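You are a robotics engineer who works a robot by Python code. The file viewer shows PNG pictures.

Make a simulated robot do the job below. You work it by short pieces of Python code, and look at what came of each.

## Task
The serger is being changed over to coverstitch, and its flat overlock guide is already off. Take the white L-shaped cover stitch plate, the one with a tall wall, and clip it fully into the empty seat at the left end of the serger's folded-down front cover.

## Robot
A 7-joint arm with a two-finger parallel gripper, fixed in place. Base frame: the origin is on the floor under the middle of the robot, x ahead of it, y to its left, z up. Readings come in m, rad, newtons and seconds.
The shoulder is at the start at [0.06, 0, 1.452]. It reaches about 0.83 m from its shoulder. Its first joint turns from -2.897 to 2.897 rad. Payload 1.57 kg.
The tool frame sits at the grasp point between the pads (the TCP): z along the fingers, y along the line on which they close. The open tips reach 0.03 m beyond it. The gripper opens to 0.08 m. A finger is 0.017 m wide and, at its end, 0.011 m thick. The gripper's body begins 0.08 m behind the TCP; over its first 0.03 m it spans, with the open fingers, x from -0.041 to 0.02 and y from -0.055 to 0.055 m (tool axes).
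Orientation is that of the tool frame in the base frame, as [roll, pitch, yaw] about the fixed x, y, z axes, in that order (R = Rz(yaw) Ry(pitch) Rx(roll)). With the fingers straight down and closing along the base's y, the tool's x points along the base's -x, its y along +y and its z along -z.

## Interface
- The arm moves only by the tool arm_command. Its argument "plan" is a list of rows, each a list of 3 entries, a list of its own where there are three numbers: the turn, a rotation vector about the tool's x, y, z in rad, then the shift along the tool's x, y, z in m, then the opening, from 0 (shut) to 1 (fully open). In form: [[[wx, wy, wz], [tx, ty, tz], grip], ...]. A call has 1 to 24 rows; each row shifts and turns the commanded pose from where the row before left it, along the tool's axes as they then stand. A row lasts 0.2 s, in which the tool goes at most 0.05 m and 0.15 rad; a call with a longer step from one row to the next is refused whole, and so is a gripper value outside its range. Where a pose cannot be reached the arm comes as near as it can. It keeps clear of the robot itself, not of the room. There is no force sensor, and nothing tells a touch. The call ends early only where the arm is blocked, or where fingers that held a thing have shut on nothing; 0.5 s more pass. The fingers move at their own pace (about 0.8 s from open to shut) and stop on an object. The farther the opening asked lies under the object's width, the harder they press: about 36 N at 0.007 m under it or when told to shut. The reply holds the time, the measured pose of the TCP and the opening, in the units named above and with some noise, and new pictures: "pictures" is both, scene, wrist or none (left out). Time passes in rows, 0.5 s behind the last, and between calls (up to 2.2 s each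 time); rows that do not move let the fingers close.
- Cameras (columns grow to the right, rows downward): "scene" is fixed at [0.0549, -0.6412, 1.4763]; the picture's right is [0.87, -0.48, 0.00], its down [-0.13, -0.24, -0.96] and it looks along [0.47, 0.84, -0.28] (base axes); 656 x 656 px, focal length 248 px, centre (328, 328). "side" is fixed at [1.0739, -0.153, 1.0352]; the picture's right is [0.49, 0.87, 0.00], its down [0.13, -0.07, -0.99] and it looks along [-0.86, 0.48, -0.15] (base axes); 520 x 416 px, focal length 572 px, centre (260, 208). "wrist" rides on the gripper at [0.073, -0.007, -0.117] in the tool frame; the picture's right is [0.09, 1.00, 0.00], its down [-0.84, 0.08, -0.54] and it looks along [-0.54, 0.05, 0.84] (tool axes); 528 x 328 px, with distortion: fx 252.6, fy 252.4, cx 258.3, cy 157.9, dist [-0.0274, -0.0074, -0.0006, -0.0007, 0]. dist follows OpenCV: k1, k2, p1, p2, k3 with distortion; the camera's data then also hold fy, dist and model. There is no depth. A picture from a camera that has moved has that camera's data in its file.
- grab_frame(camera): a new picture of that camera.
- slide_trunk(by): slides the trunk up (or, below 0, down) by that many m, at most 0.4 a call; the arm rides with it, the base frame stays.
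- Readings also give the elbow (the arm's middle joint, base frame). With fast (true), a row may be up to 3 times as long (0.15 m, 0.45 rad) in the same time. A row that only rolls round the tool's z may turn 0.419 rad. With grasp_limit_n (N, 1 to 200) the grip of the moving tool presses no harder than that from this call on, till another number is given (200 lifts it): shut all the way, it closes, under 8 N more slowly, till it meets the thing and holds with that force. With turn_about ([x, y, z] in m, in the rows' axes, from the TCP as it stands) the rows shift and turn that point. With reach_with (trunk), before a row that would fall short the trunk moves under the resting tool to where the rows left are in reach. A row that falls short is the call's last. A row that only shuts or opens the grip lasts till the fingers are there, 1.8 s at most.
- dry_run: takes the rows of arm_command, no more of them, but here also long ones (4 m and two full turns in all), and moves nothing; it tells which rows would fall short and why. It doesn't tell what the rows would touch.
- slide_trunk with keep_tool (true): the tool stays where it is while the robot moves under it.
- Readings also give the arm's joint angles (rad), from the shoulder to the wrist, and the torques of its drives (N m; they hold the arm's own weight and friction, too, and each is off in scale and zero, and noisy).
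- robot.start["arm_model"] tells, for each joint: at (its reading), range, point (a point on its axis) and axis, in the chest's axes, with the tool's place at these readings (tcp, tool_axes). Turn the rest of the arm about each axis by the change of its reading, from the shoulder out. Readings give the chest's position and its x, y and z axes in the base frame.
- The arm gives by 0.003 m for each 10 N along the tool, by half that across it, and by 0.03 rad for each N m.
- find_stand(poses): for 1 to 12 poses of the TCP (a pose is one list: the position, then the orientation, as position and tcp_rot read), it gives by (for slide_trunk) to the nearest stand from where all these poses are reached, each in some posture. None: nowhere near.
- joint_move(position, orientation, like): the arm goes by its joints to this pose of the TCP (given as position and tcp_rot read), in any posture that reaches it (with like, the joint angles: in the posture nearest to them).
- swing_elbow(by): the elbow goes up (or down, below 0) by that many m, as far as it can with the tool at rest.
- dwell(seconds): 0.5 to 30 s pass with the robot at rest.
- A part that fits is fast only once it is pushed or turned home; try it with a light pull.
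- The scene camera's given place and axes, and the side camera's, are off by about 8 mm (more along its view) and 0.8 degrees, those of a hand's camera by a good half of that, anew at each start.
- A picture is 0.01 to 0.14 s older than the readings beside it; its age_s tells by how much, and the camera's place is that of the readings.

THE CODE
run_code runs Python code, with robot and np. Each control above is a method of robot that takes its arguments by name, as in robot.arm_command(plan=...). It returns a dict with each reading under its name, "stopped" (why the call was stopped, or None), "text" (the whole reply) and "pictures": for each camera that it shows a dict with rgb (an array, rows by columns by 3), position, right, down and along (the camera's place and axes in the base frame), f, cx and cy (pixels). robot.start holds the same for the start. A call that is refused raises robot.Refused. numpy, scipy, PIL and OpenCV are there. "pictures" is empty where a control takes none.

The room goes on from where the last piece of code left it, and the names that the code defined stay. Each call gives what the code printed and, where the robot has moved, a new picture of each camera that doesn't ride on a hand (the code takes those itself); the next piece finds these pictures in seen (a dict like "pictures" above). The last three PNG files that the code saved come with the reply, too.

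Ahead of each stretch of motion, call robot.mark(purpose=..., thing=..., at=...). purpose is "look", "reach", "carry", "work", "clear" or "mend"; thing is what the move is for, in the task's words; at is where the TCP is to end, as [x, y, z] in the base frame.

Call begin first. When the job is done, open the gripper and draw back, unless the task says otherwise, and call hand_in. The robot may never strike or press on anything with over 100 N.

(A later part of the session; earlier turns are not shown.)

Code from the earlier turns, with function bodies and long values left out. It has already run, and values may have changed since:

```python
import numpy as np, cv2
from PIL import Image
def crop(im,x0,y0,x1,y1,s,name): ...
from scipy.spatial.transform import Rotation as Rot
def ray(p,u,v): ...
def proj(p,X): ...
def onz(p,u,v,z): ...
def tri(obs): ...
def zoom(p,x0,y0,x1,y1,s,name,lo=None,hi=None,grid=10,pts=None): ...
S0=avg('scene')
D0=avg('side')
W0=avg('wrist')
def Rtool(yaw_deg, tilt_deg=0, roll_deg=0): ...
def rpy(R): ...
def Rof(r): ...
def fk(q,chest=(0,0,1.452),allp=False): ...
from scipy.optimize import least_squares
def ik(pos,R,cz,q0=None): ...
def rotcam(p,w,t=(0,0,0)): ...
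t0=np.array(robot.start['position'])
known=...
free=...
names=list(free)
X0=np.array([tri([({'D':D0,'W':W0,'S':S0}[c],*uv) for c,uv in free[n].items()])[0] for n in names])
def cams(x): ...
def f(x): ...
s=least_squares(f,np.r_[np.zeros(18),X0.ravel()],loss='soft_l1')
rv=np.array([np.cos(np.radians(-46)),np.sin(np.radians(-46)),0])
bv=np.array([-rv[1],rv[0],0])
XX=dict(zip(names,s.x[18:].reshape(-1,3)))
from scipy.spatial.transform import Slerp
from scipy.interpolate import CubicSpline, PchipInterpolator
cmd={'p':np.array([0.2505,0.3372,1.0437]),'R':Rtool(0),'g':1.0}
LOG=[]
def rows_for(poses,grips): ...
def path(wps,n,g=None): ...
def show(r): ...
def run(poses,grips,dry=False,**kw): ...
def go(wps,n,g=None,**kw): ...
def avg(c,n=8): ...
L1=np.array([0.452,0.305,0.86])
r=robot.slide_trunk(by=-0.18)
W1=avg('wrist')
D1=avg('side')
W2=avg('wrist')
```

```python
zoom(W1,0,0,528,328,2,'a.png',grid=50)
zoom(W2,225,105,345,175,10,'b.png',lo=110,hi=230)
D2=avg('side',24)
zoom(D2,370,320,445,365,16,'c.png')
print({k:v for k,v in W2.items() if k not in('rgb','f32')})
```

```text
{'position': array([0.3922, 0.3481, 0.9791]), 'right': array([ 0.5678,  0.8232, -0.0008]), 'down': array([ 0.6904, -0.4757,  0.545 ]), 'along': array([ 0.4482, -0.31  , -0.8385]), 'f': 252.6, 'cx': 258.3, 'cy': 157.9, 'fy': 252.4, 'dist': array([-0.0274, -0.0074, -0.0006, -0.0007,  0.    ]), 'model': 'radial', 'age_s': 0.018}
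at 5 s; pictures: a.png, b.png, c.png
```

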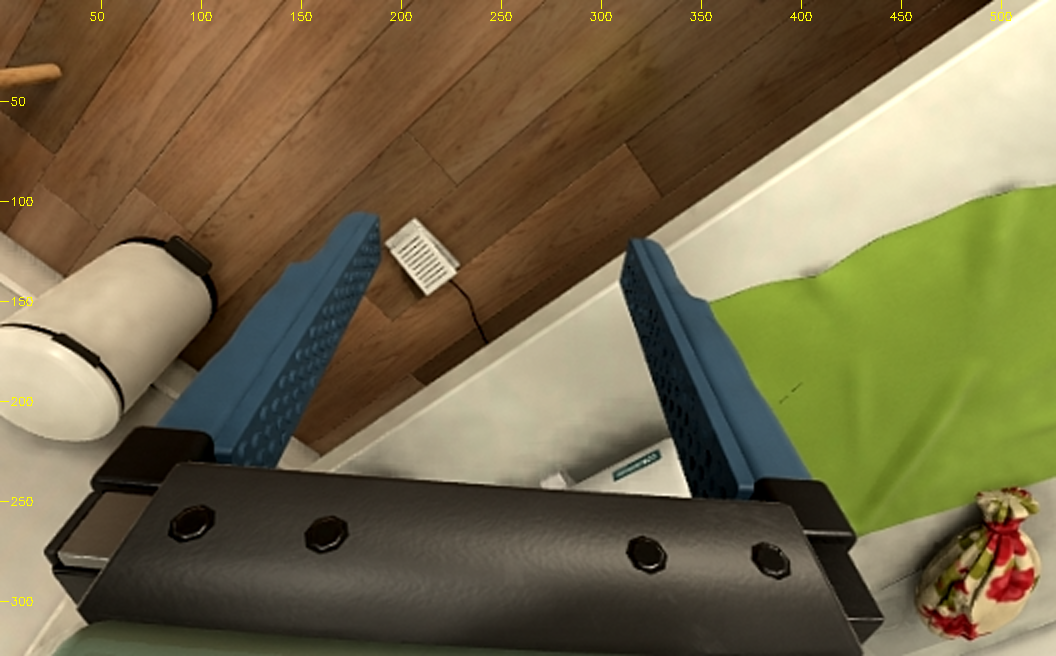

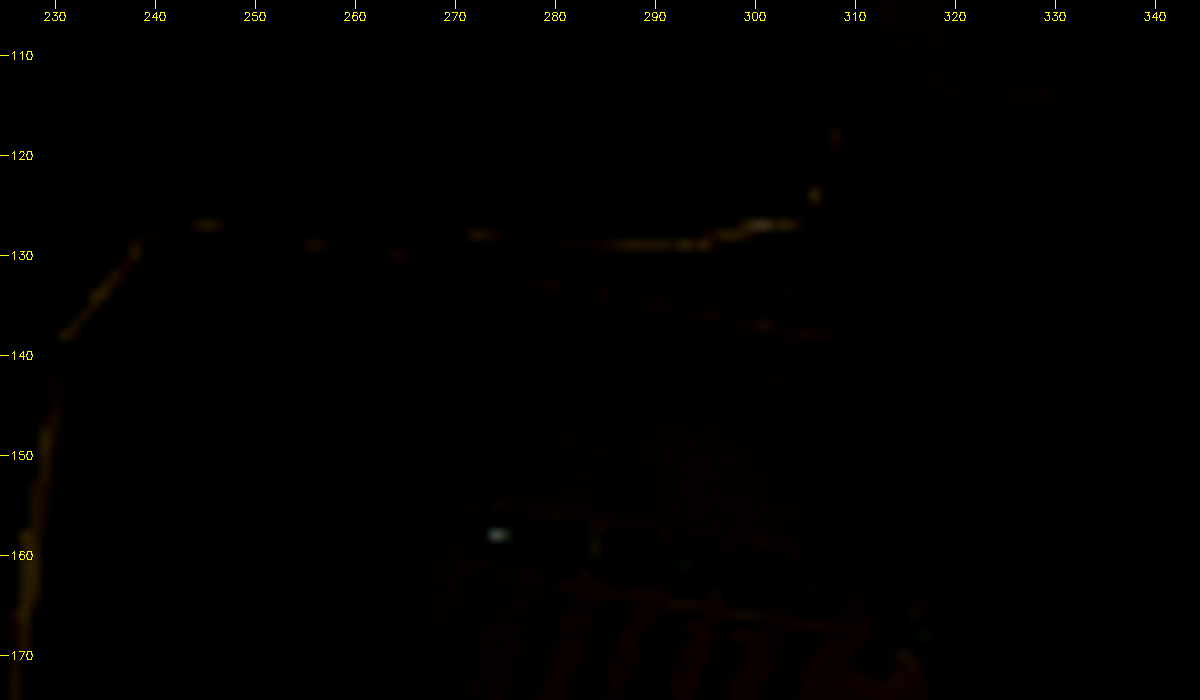

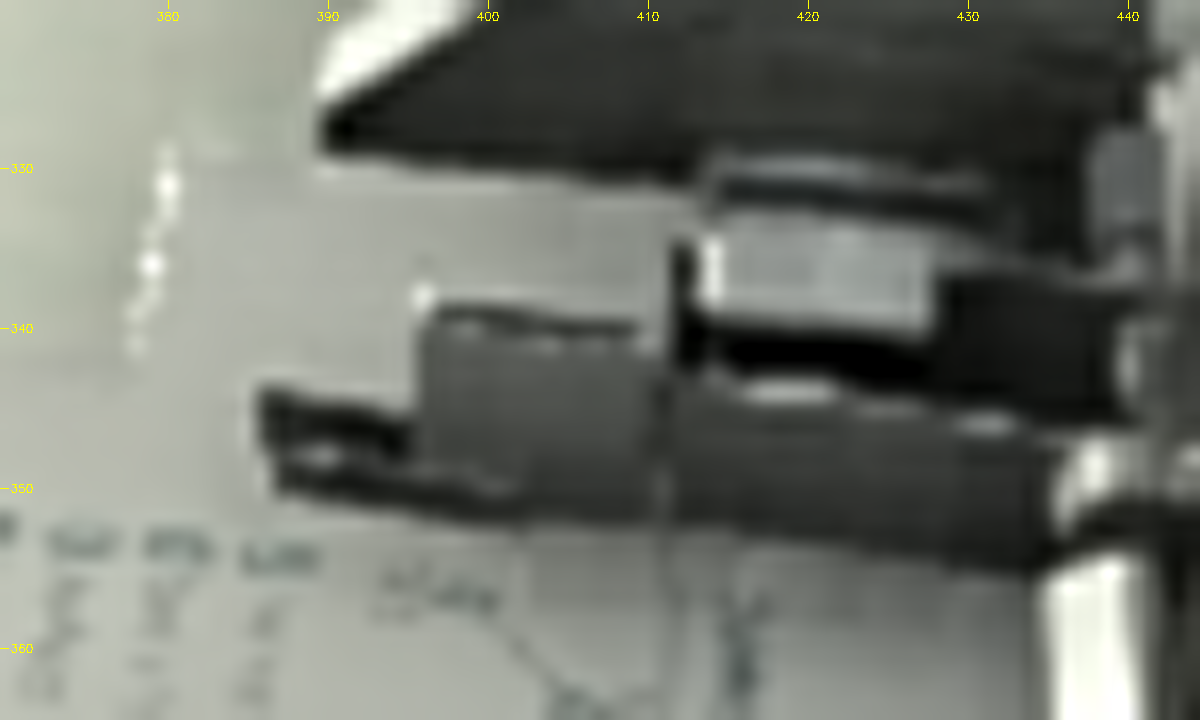

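```python
N=XX['n'].copy();N[2]=0
def M(r,b,z): return N+r*rv+b*bv+np.array([0,0,z])
def toM(X): X=np.array(X)-N; return np.array([X@rv,X@bv,X[2]])
L2=M(0.02,-0.025,0.835)
robot.mark(purpose='reach',thing='cover stitch plate',at=L2.tolist())
go([(L2,Rtool(-46))],5,dry=True)
r3=go([(L2,Rtool(-46))],5)
W3=avg('wrist',16);D3=avg('side');S3=avg('scene')
zoom(W3,0,0,528,328,2,'a.png',grid=50)
zoom(W3,180,0,380,150,6,'b.png',grid=10)
```

```text
every row is in reach
t 6.6 stopped None pos [0.5119, 0.2968, 0.8342] err mm [-0.2  0.1 -0.8] rot err [ 0.004  0.001 -0.   ] w 0.08
 q [-0.668, 0.838, 0.23, 0.731, -0.169, -1.56, 1.318] tau [0.8, 17.5, -2.06, 3.58, -0.1, -0.01, -0.08] chest [-0.0001, 0.0008, 1.2733] elbow [0.2557, 0.1433, 1.0952]
at 7 s; pictures: scene, side, a.png, b.png
```

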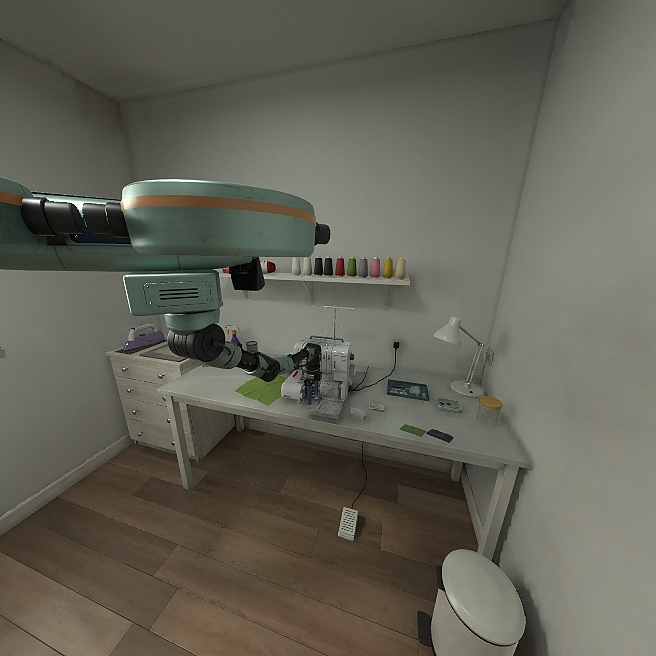

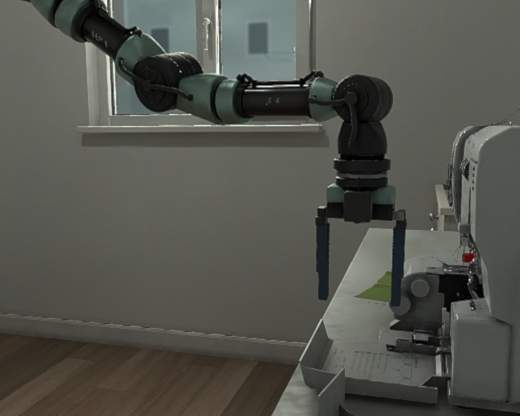

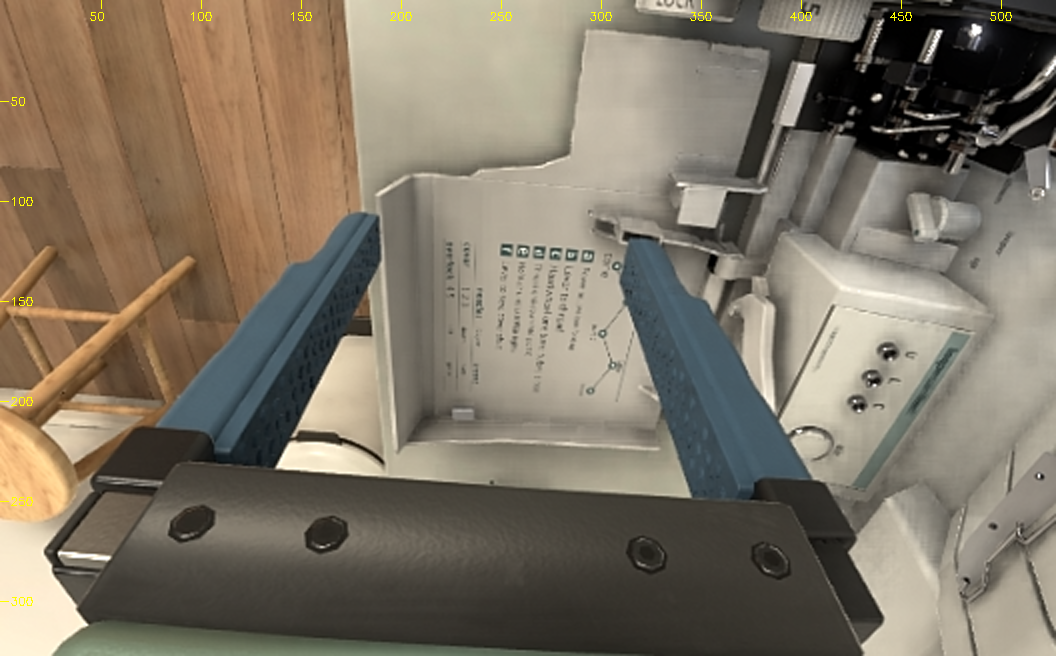

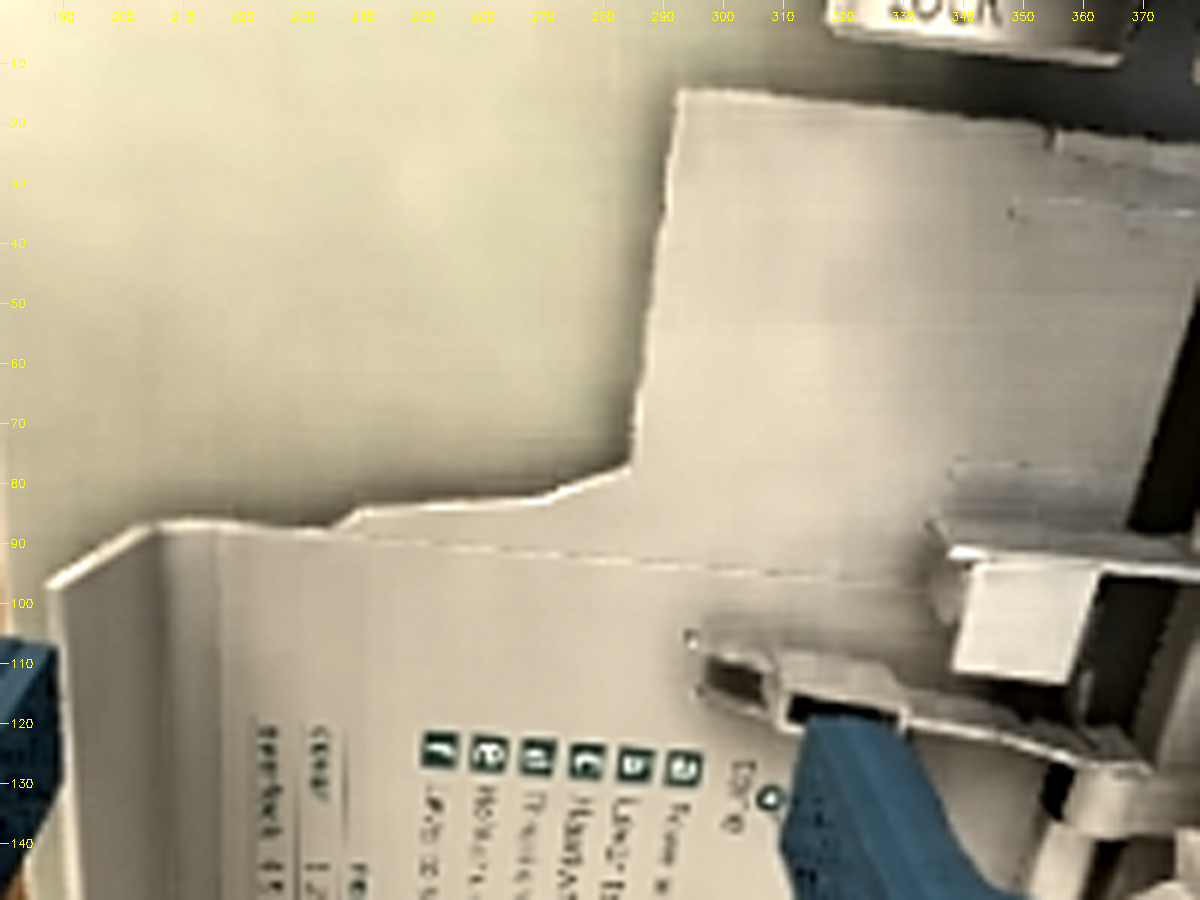

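```python
zoom(W3,280,65,395,145,11,'a.png',grid=10)
zoom(W3,280,0,410,90,9,'b.png',grid=10)
zoom(W0,222,180,282,225,20,'c.png',grid=10)
```

```text
at 7 s; pictures: a.png, b.png, c.png
```

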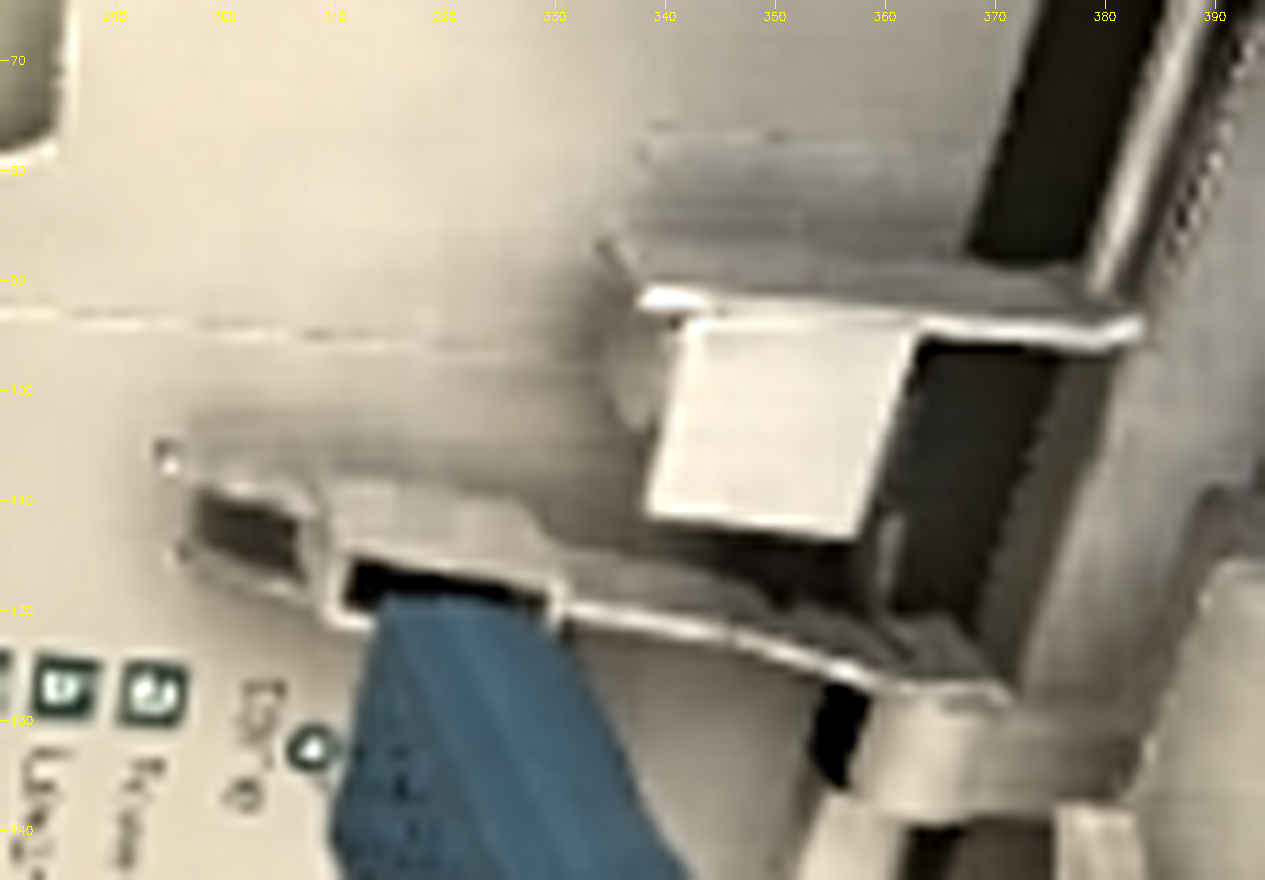

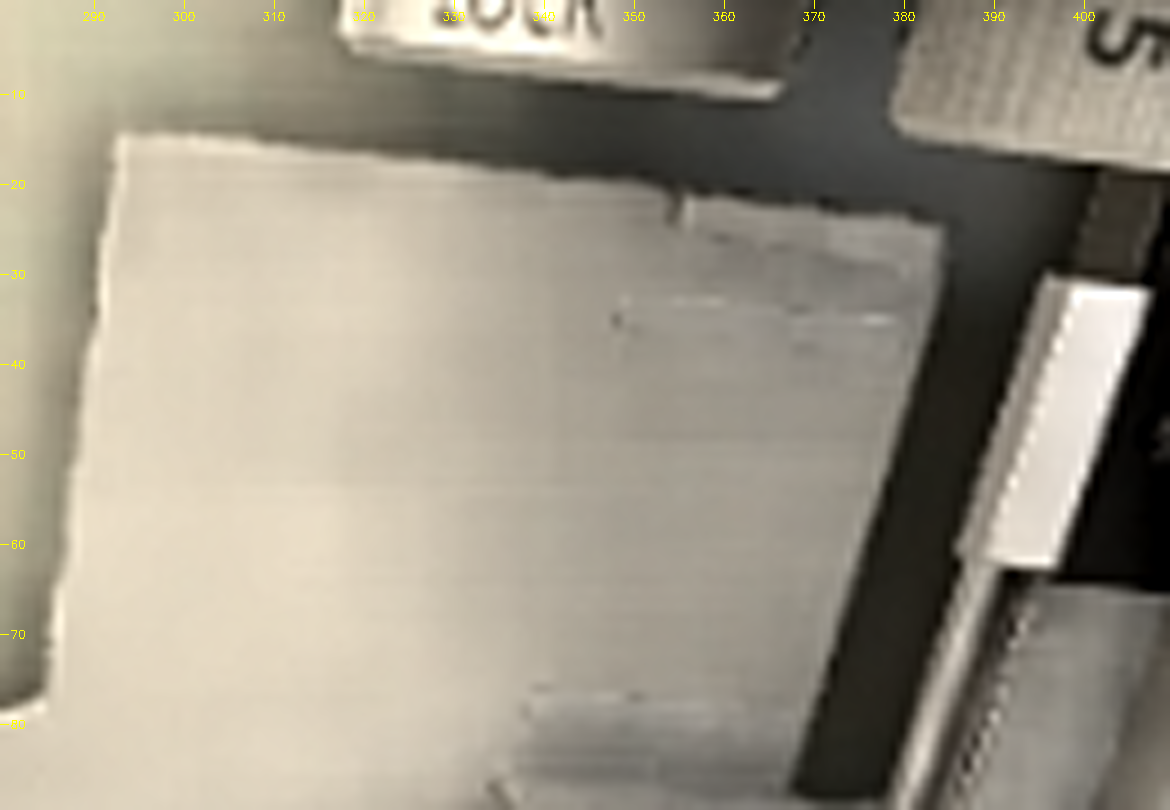

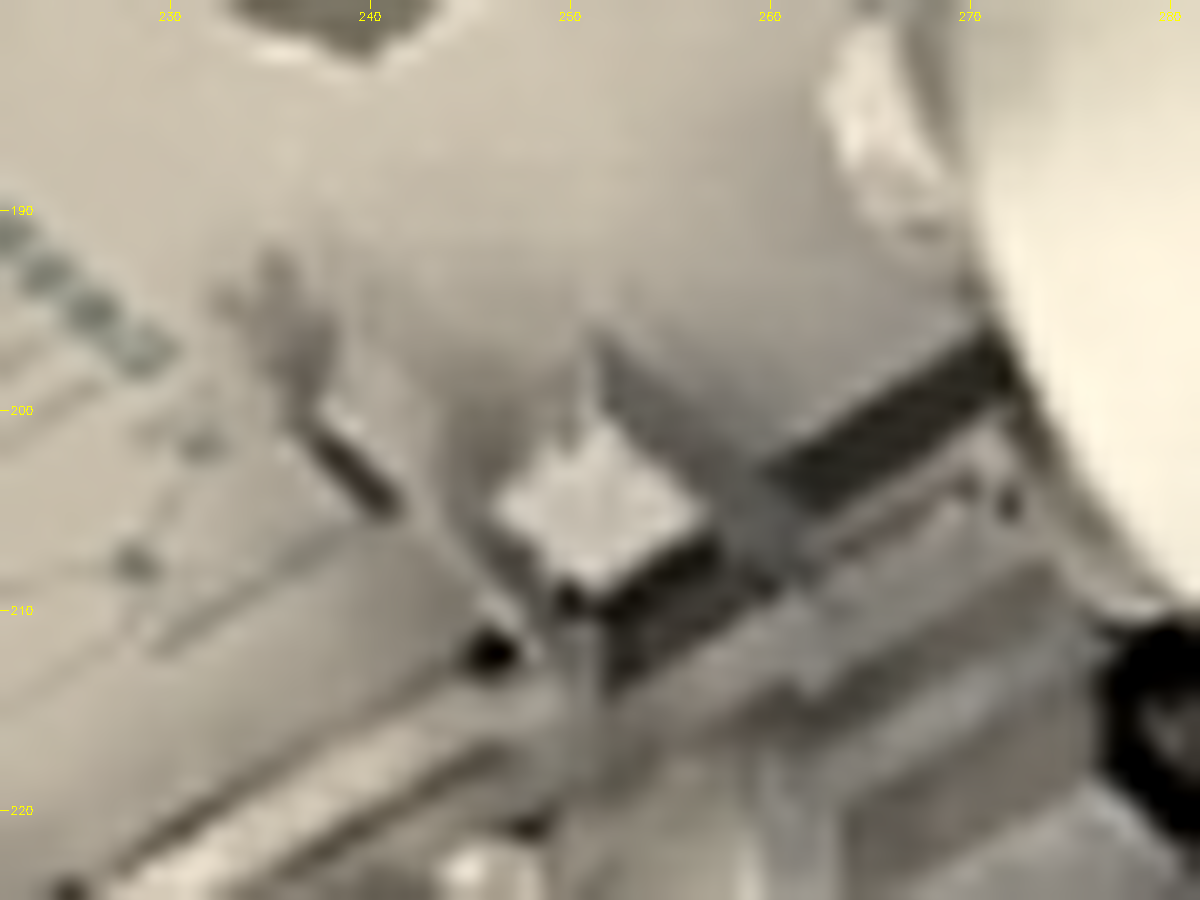

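```python
L3=M(0.15,-0.02,0.845)
robot.mark(purpose='reach',thing='cover stitch plate',at=L3.tolist())
r=robot.slide_trunk(by=-0.19,keep_tool=True);show(r)
W3b=avg('wrist',16)
for t in [0,10,20]:
    go([(L3,Rtool(-50,t))],6,dry=True)
for t in [0,10,20,30]:
    go([(L3,Rtool(-50,t)),(M(0.215,-0.023,0.795),Rtool(-54,t))],12,dry=True)
```

```text
t 11.2 stopped None pos [0.5119, 0.2966, 0.8353] err mm [-0.2 -0.1  0.3] rot err [ 0.002 -0.001 -0.001] w 0.08
 q [-0.885, 1.054, 0.602, 1.114, -0.574, -2.011, 1.089] tau [0.29, 17.78, -4.67, 2.83, -0.05, -0.05, 0.08] chest [-0.0009, 0.0005, 1.0817] elbow [0.2465, 0.2005, 0.9568]
every row is in reach
every row is in reach
every row is in reach
would fall short: row 11, 12 (row 11: the arm is stretched; short by 0.014 m and 0.017 rad; no clear posture reaches the last pose from here; it does with the tool turned by [0.157, -0.209, 0.0] rad about the base axes; with reach_with the robot looks for a place from which the rows are in reach)
every row is in reach
every row is in reach
every row is in reach
at 11 s; pictures: scene, side
```

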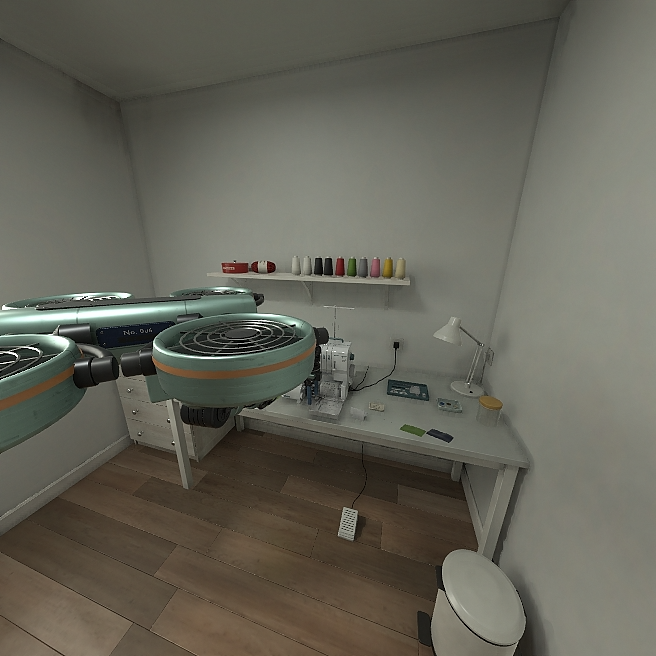

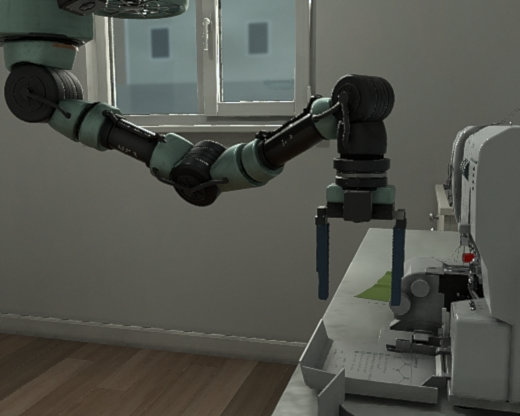

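```python
L3=M(0.17,-0.02,0.845)
robot.mark(purpose='reach',thing='cover stitch plate',at=L3.tolist())
go([(L3,Rtool(-50,12))],7,dry=True)
r4=go([(L3,Rtool(-50,12))],7)
W4=avg('wrist',16);D4=avg('side');S4=avg('scene')
zoom(W4,0,0,528,328,2,'a.png',grid=50)
zoom(W4,200,80,360,220,7,'b.png',grid=10)
```

```text
every row is in reach
t 13.1 stopped None pos [0.6196, 0.1939, 0.8459] err mm [-0.3  1.7  0.9] rot err [ 0.002 -0.002 -0.002] w 0.08
 q [-0.59, 1.19, 0.494, 0.787, -0.675, -1.794, 1.047] tau [-0.26, 18.47, -3.7, 3.5, -0.21, -0.08, -0.07] chest [-0.0009, 0.0004, 1.0819] elbow [0.3082, 0.1505, 0.9972]
at 13 s; pictures: scene, side, a.png, b.png
```

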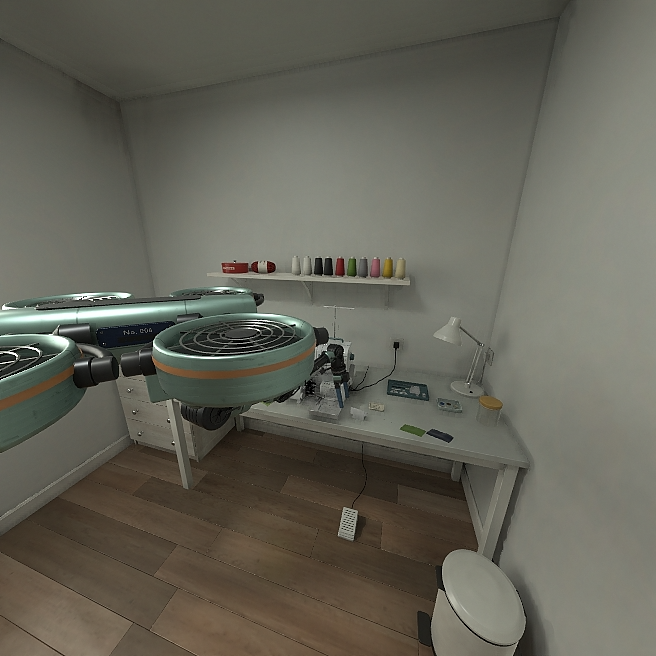

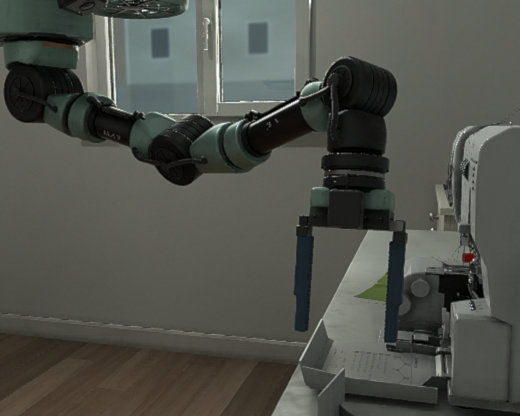

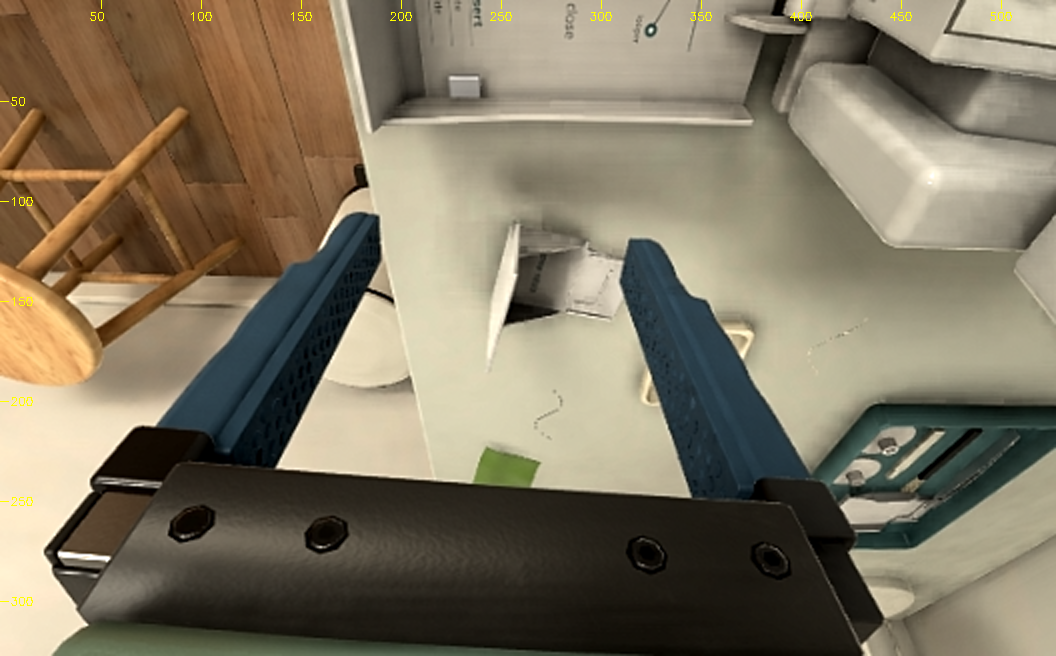

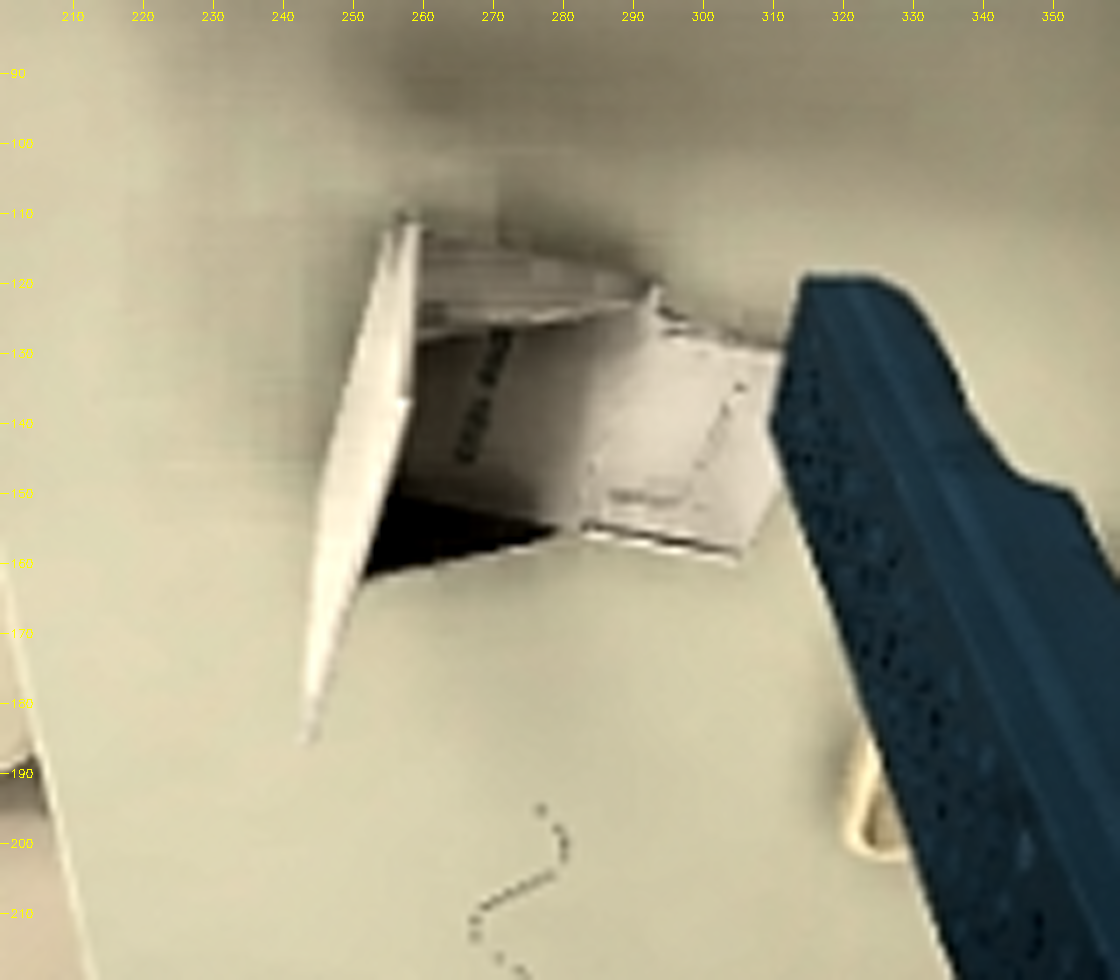

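```python
W4=avg('wrist',32)
zoom(W4,235,100,325,192,12,'a.png',grid=10)
zoom(W4,175,0,395,80,6,'b.png',grid=10)
zoom(W3,180,110,345,235,7,'c.png',grid=10)
```

```text
at 13 s; pictures: a.png, b.png, c.png
```

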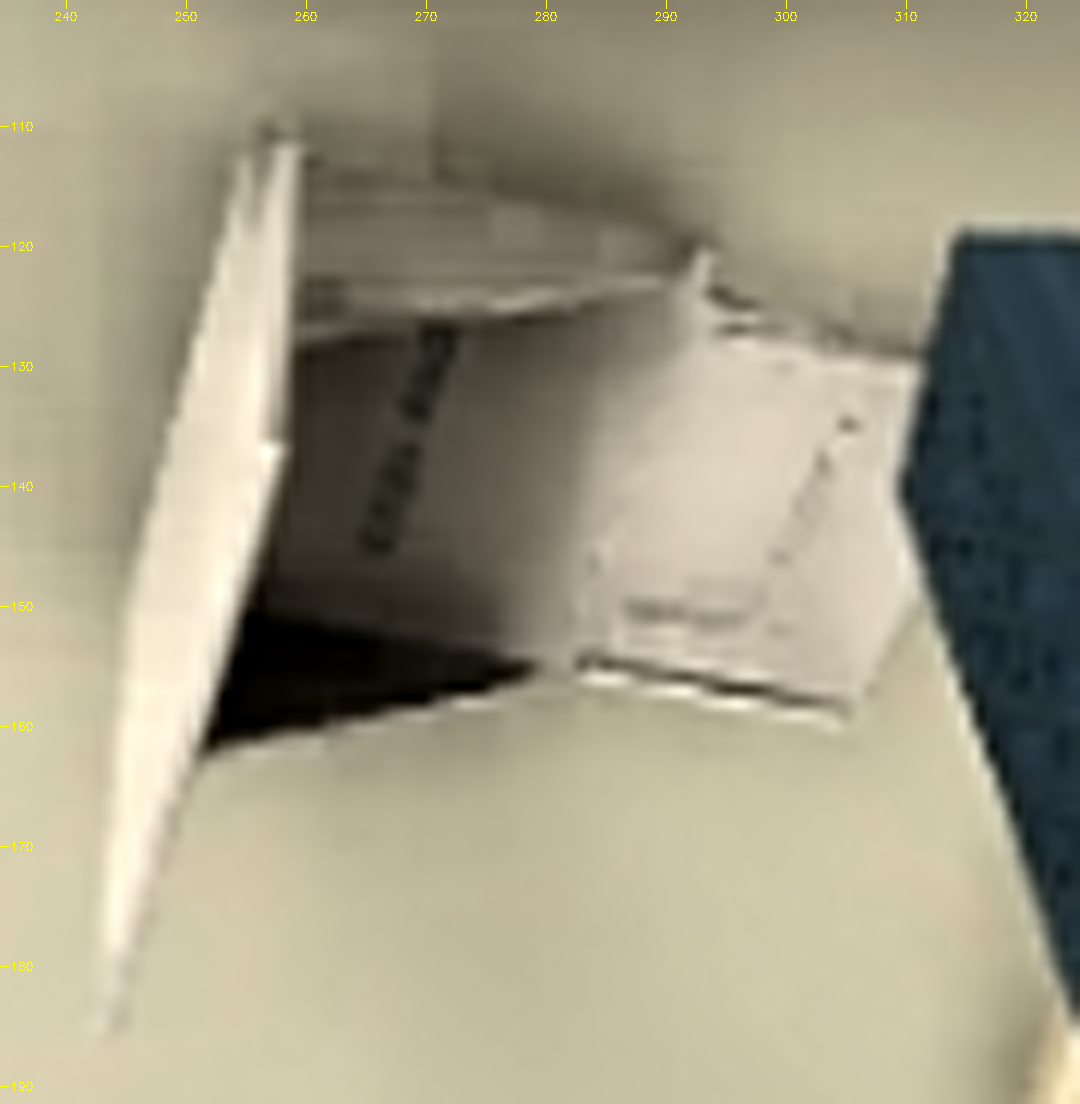

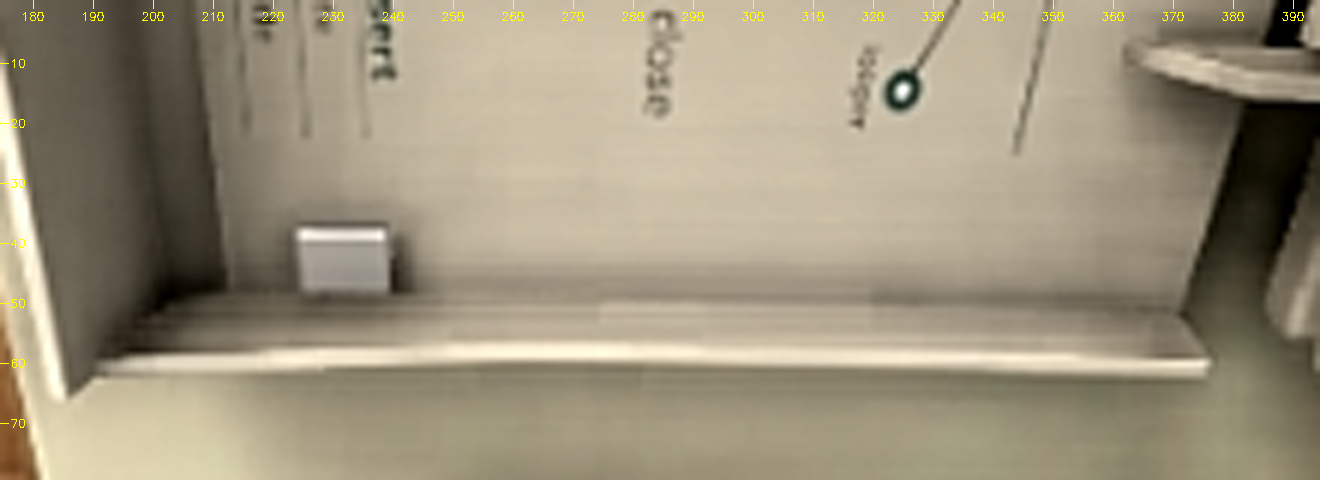

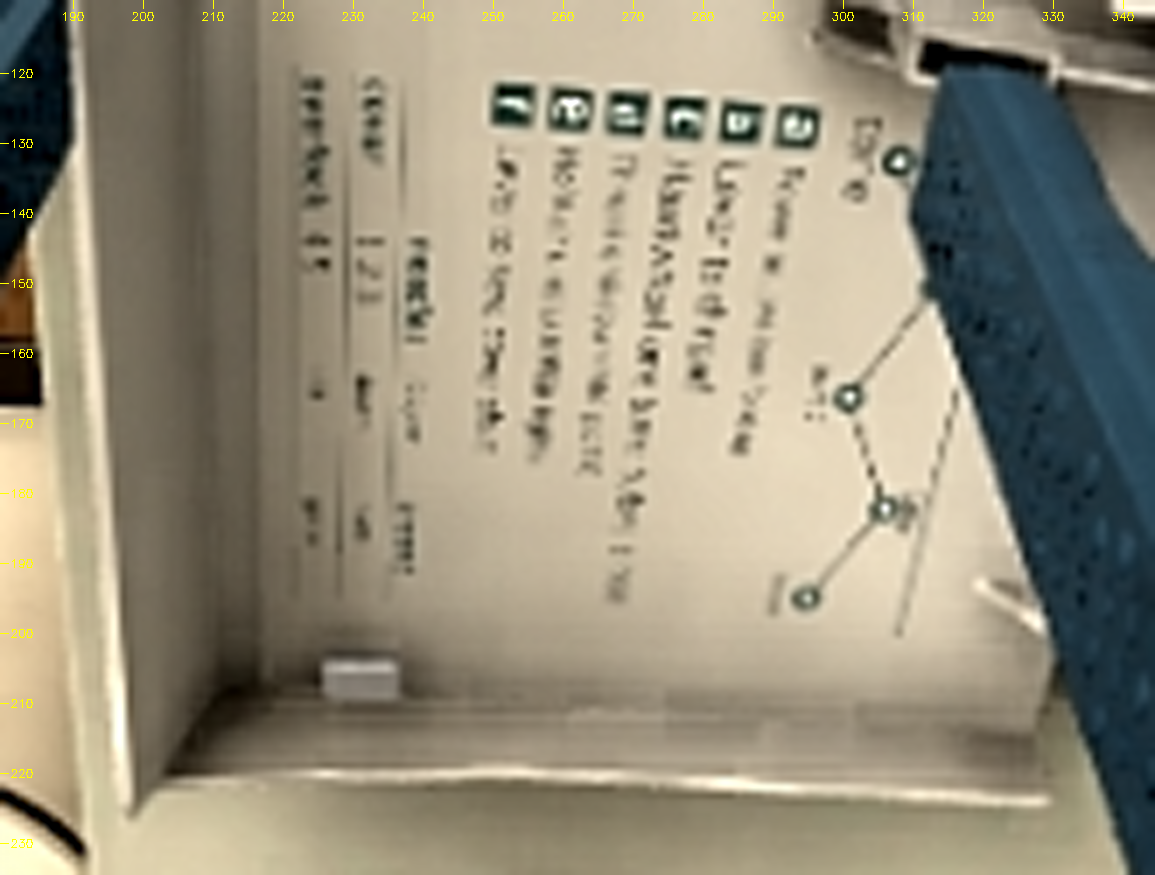

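```python
for i in range(3):
    p=robot.grab_frame(camera='wrist')['pictures']['wrist'];print(p['position'],p['along'])
def tile(items,name,s=8):
    ims=[]
    for p,(x0,y0,x1,y1) in items:
        zoom(p,x0,y0,x1,y1,s,'/tmp/t.png',grid=10);ims.append(np.array(Image.open('/tmp/t.png')))
    w=max(i.shape[1] for i in ims)
    Image.fromarray(np.vstack([np.pad(i,((0,4),(0,w-i.shape[1]),(0,0))) for i in ims])).save(name)
tile([(D2,(285,250,415,280)),(D3,(300,285,430,315)),(D4,(285,320,415,355)),(D1,(230,225,360,255))],'a.png',9)
zoom(W2,210,110,340,240,9,'b.png')
zoom(D0,295,340,425,416,10,'c.png')
```

```text
[0.5534 0.2621 0.9456] [ 0.49   -0.5079 -0.7085]
[0.5534 0.2621 0.9456] [ 0.49   -0.5079 -0.7085]
[0.5534 0.2621 0.9456] [ 0.49   -0.5079 -0.7085]
at 13 s; pictures: a.png, b.png, c.png
```

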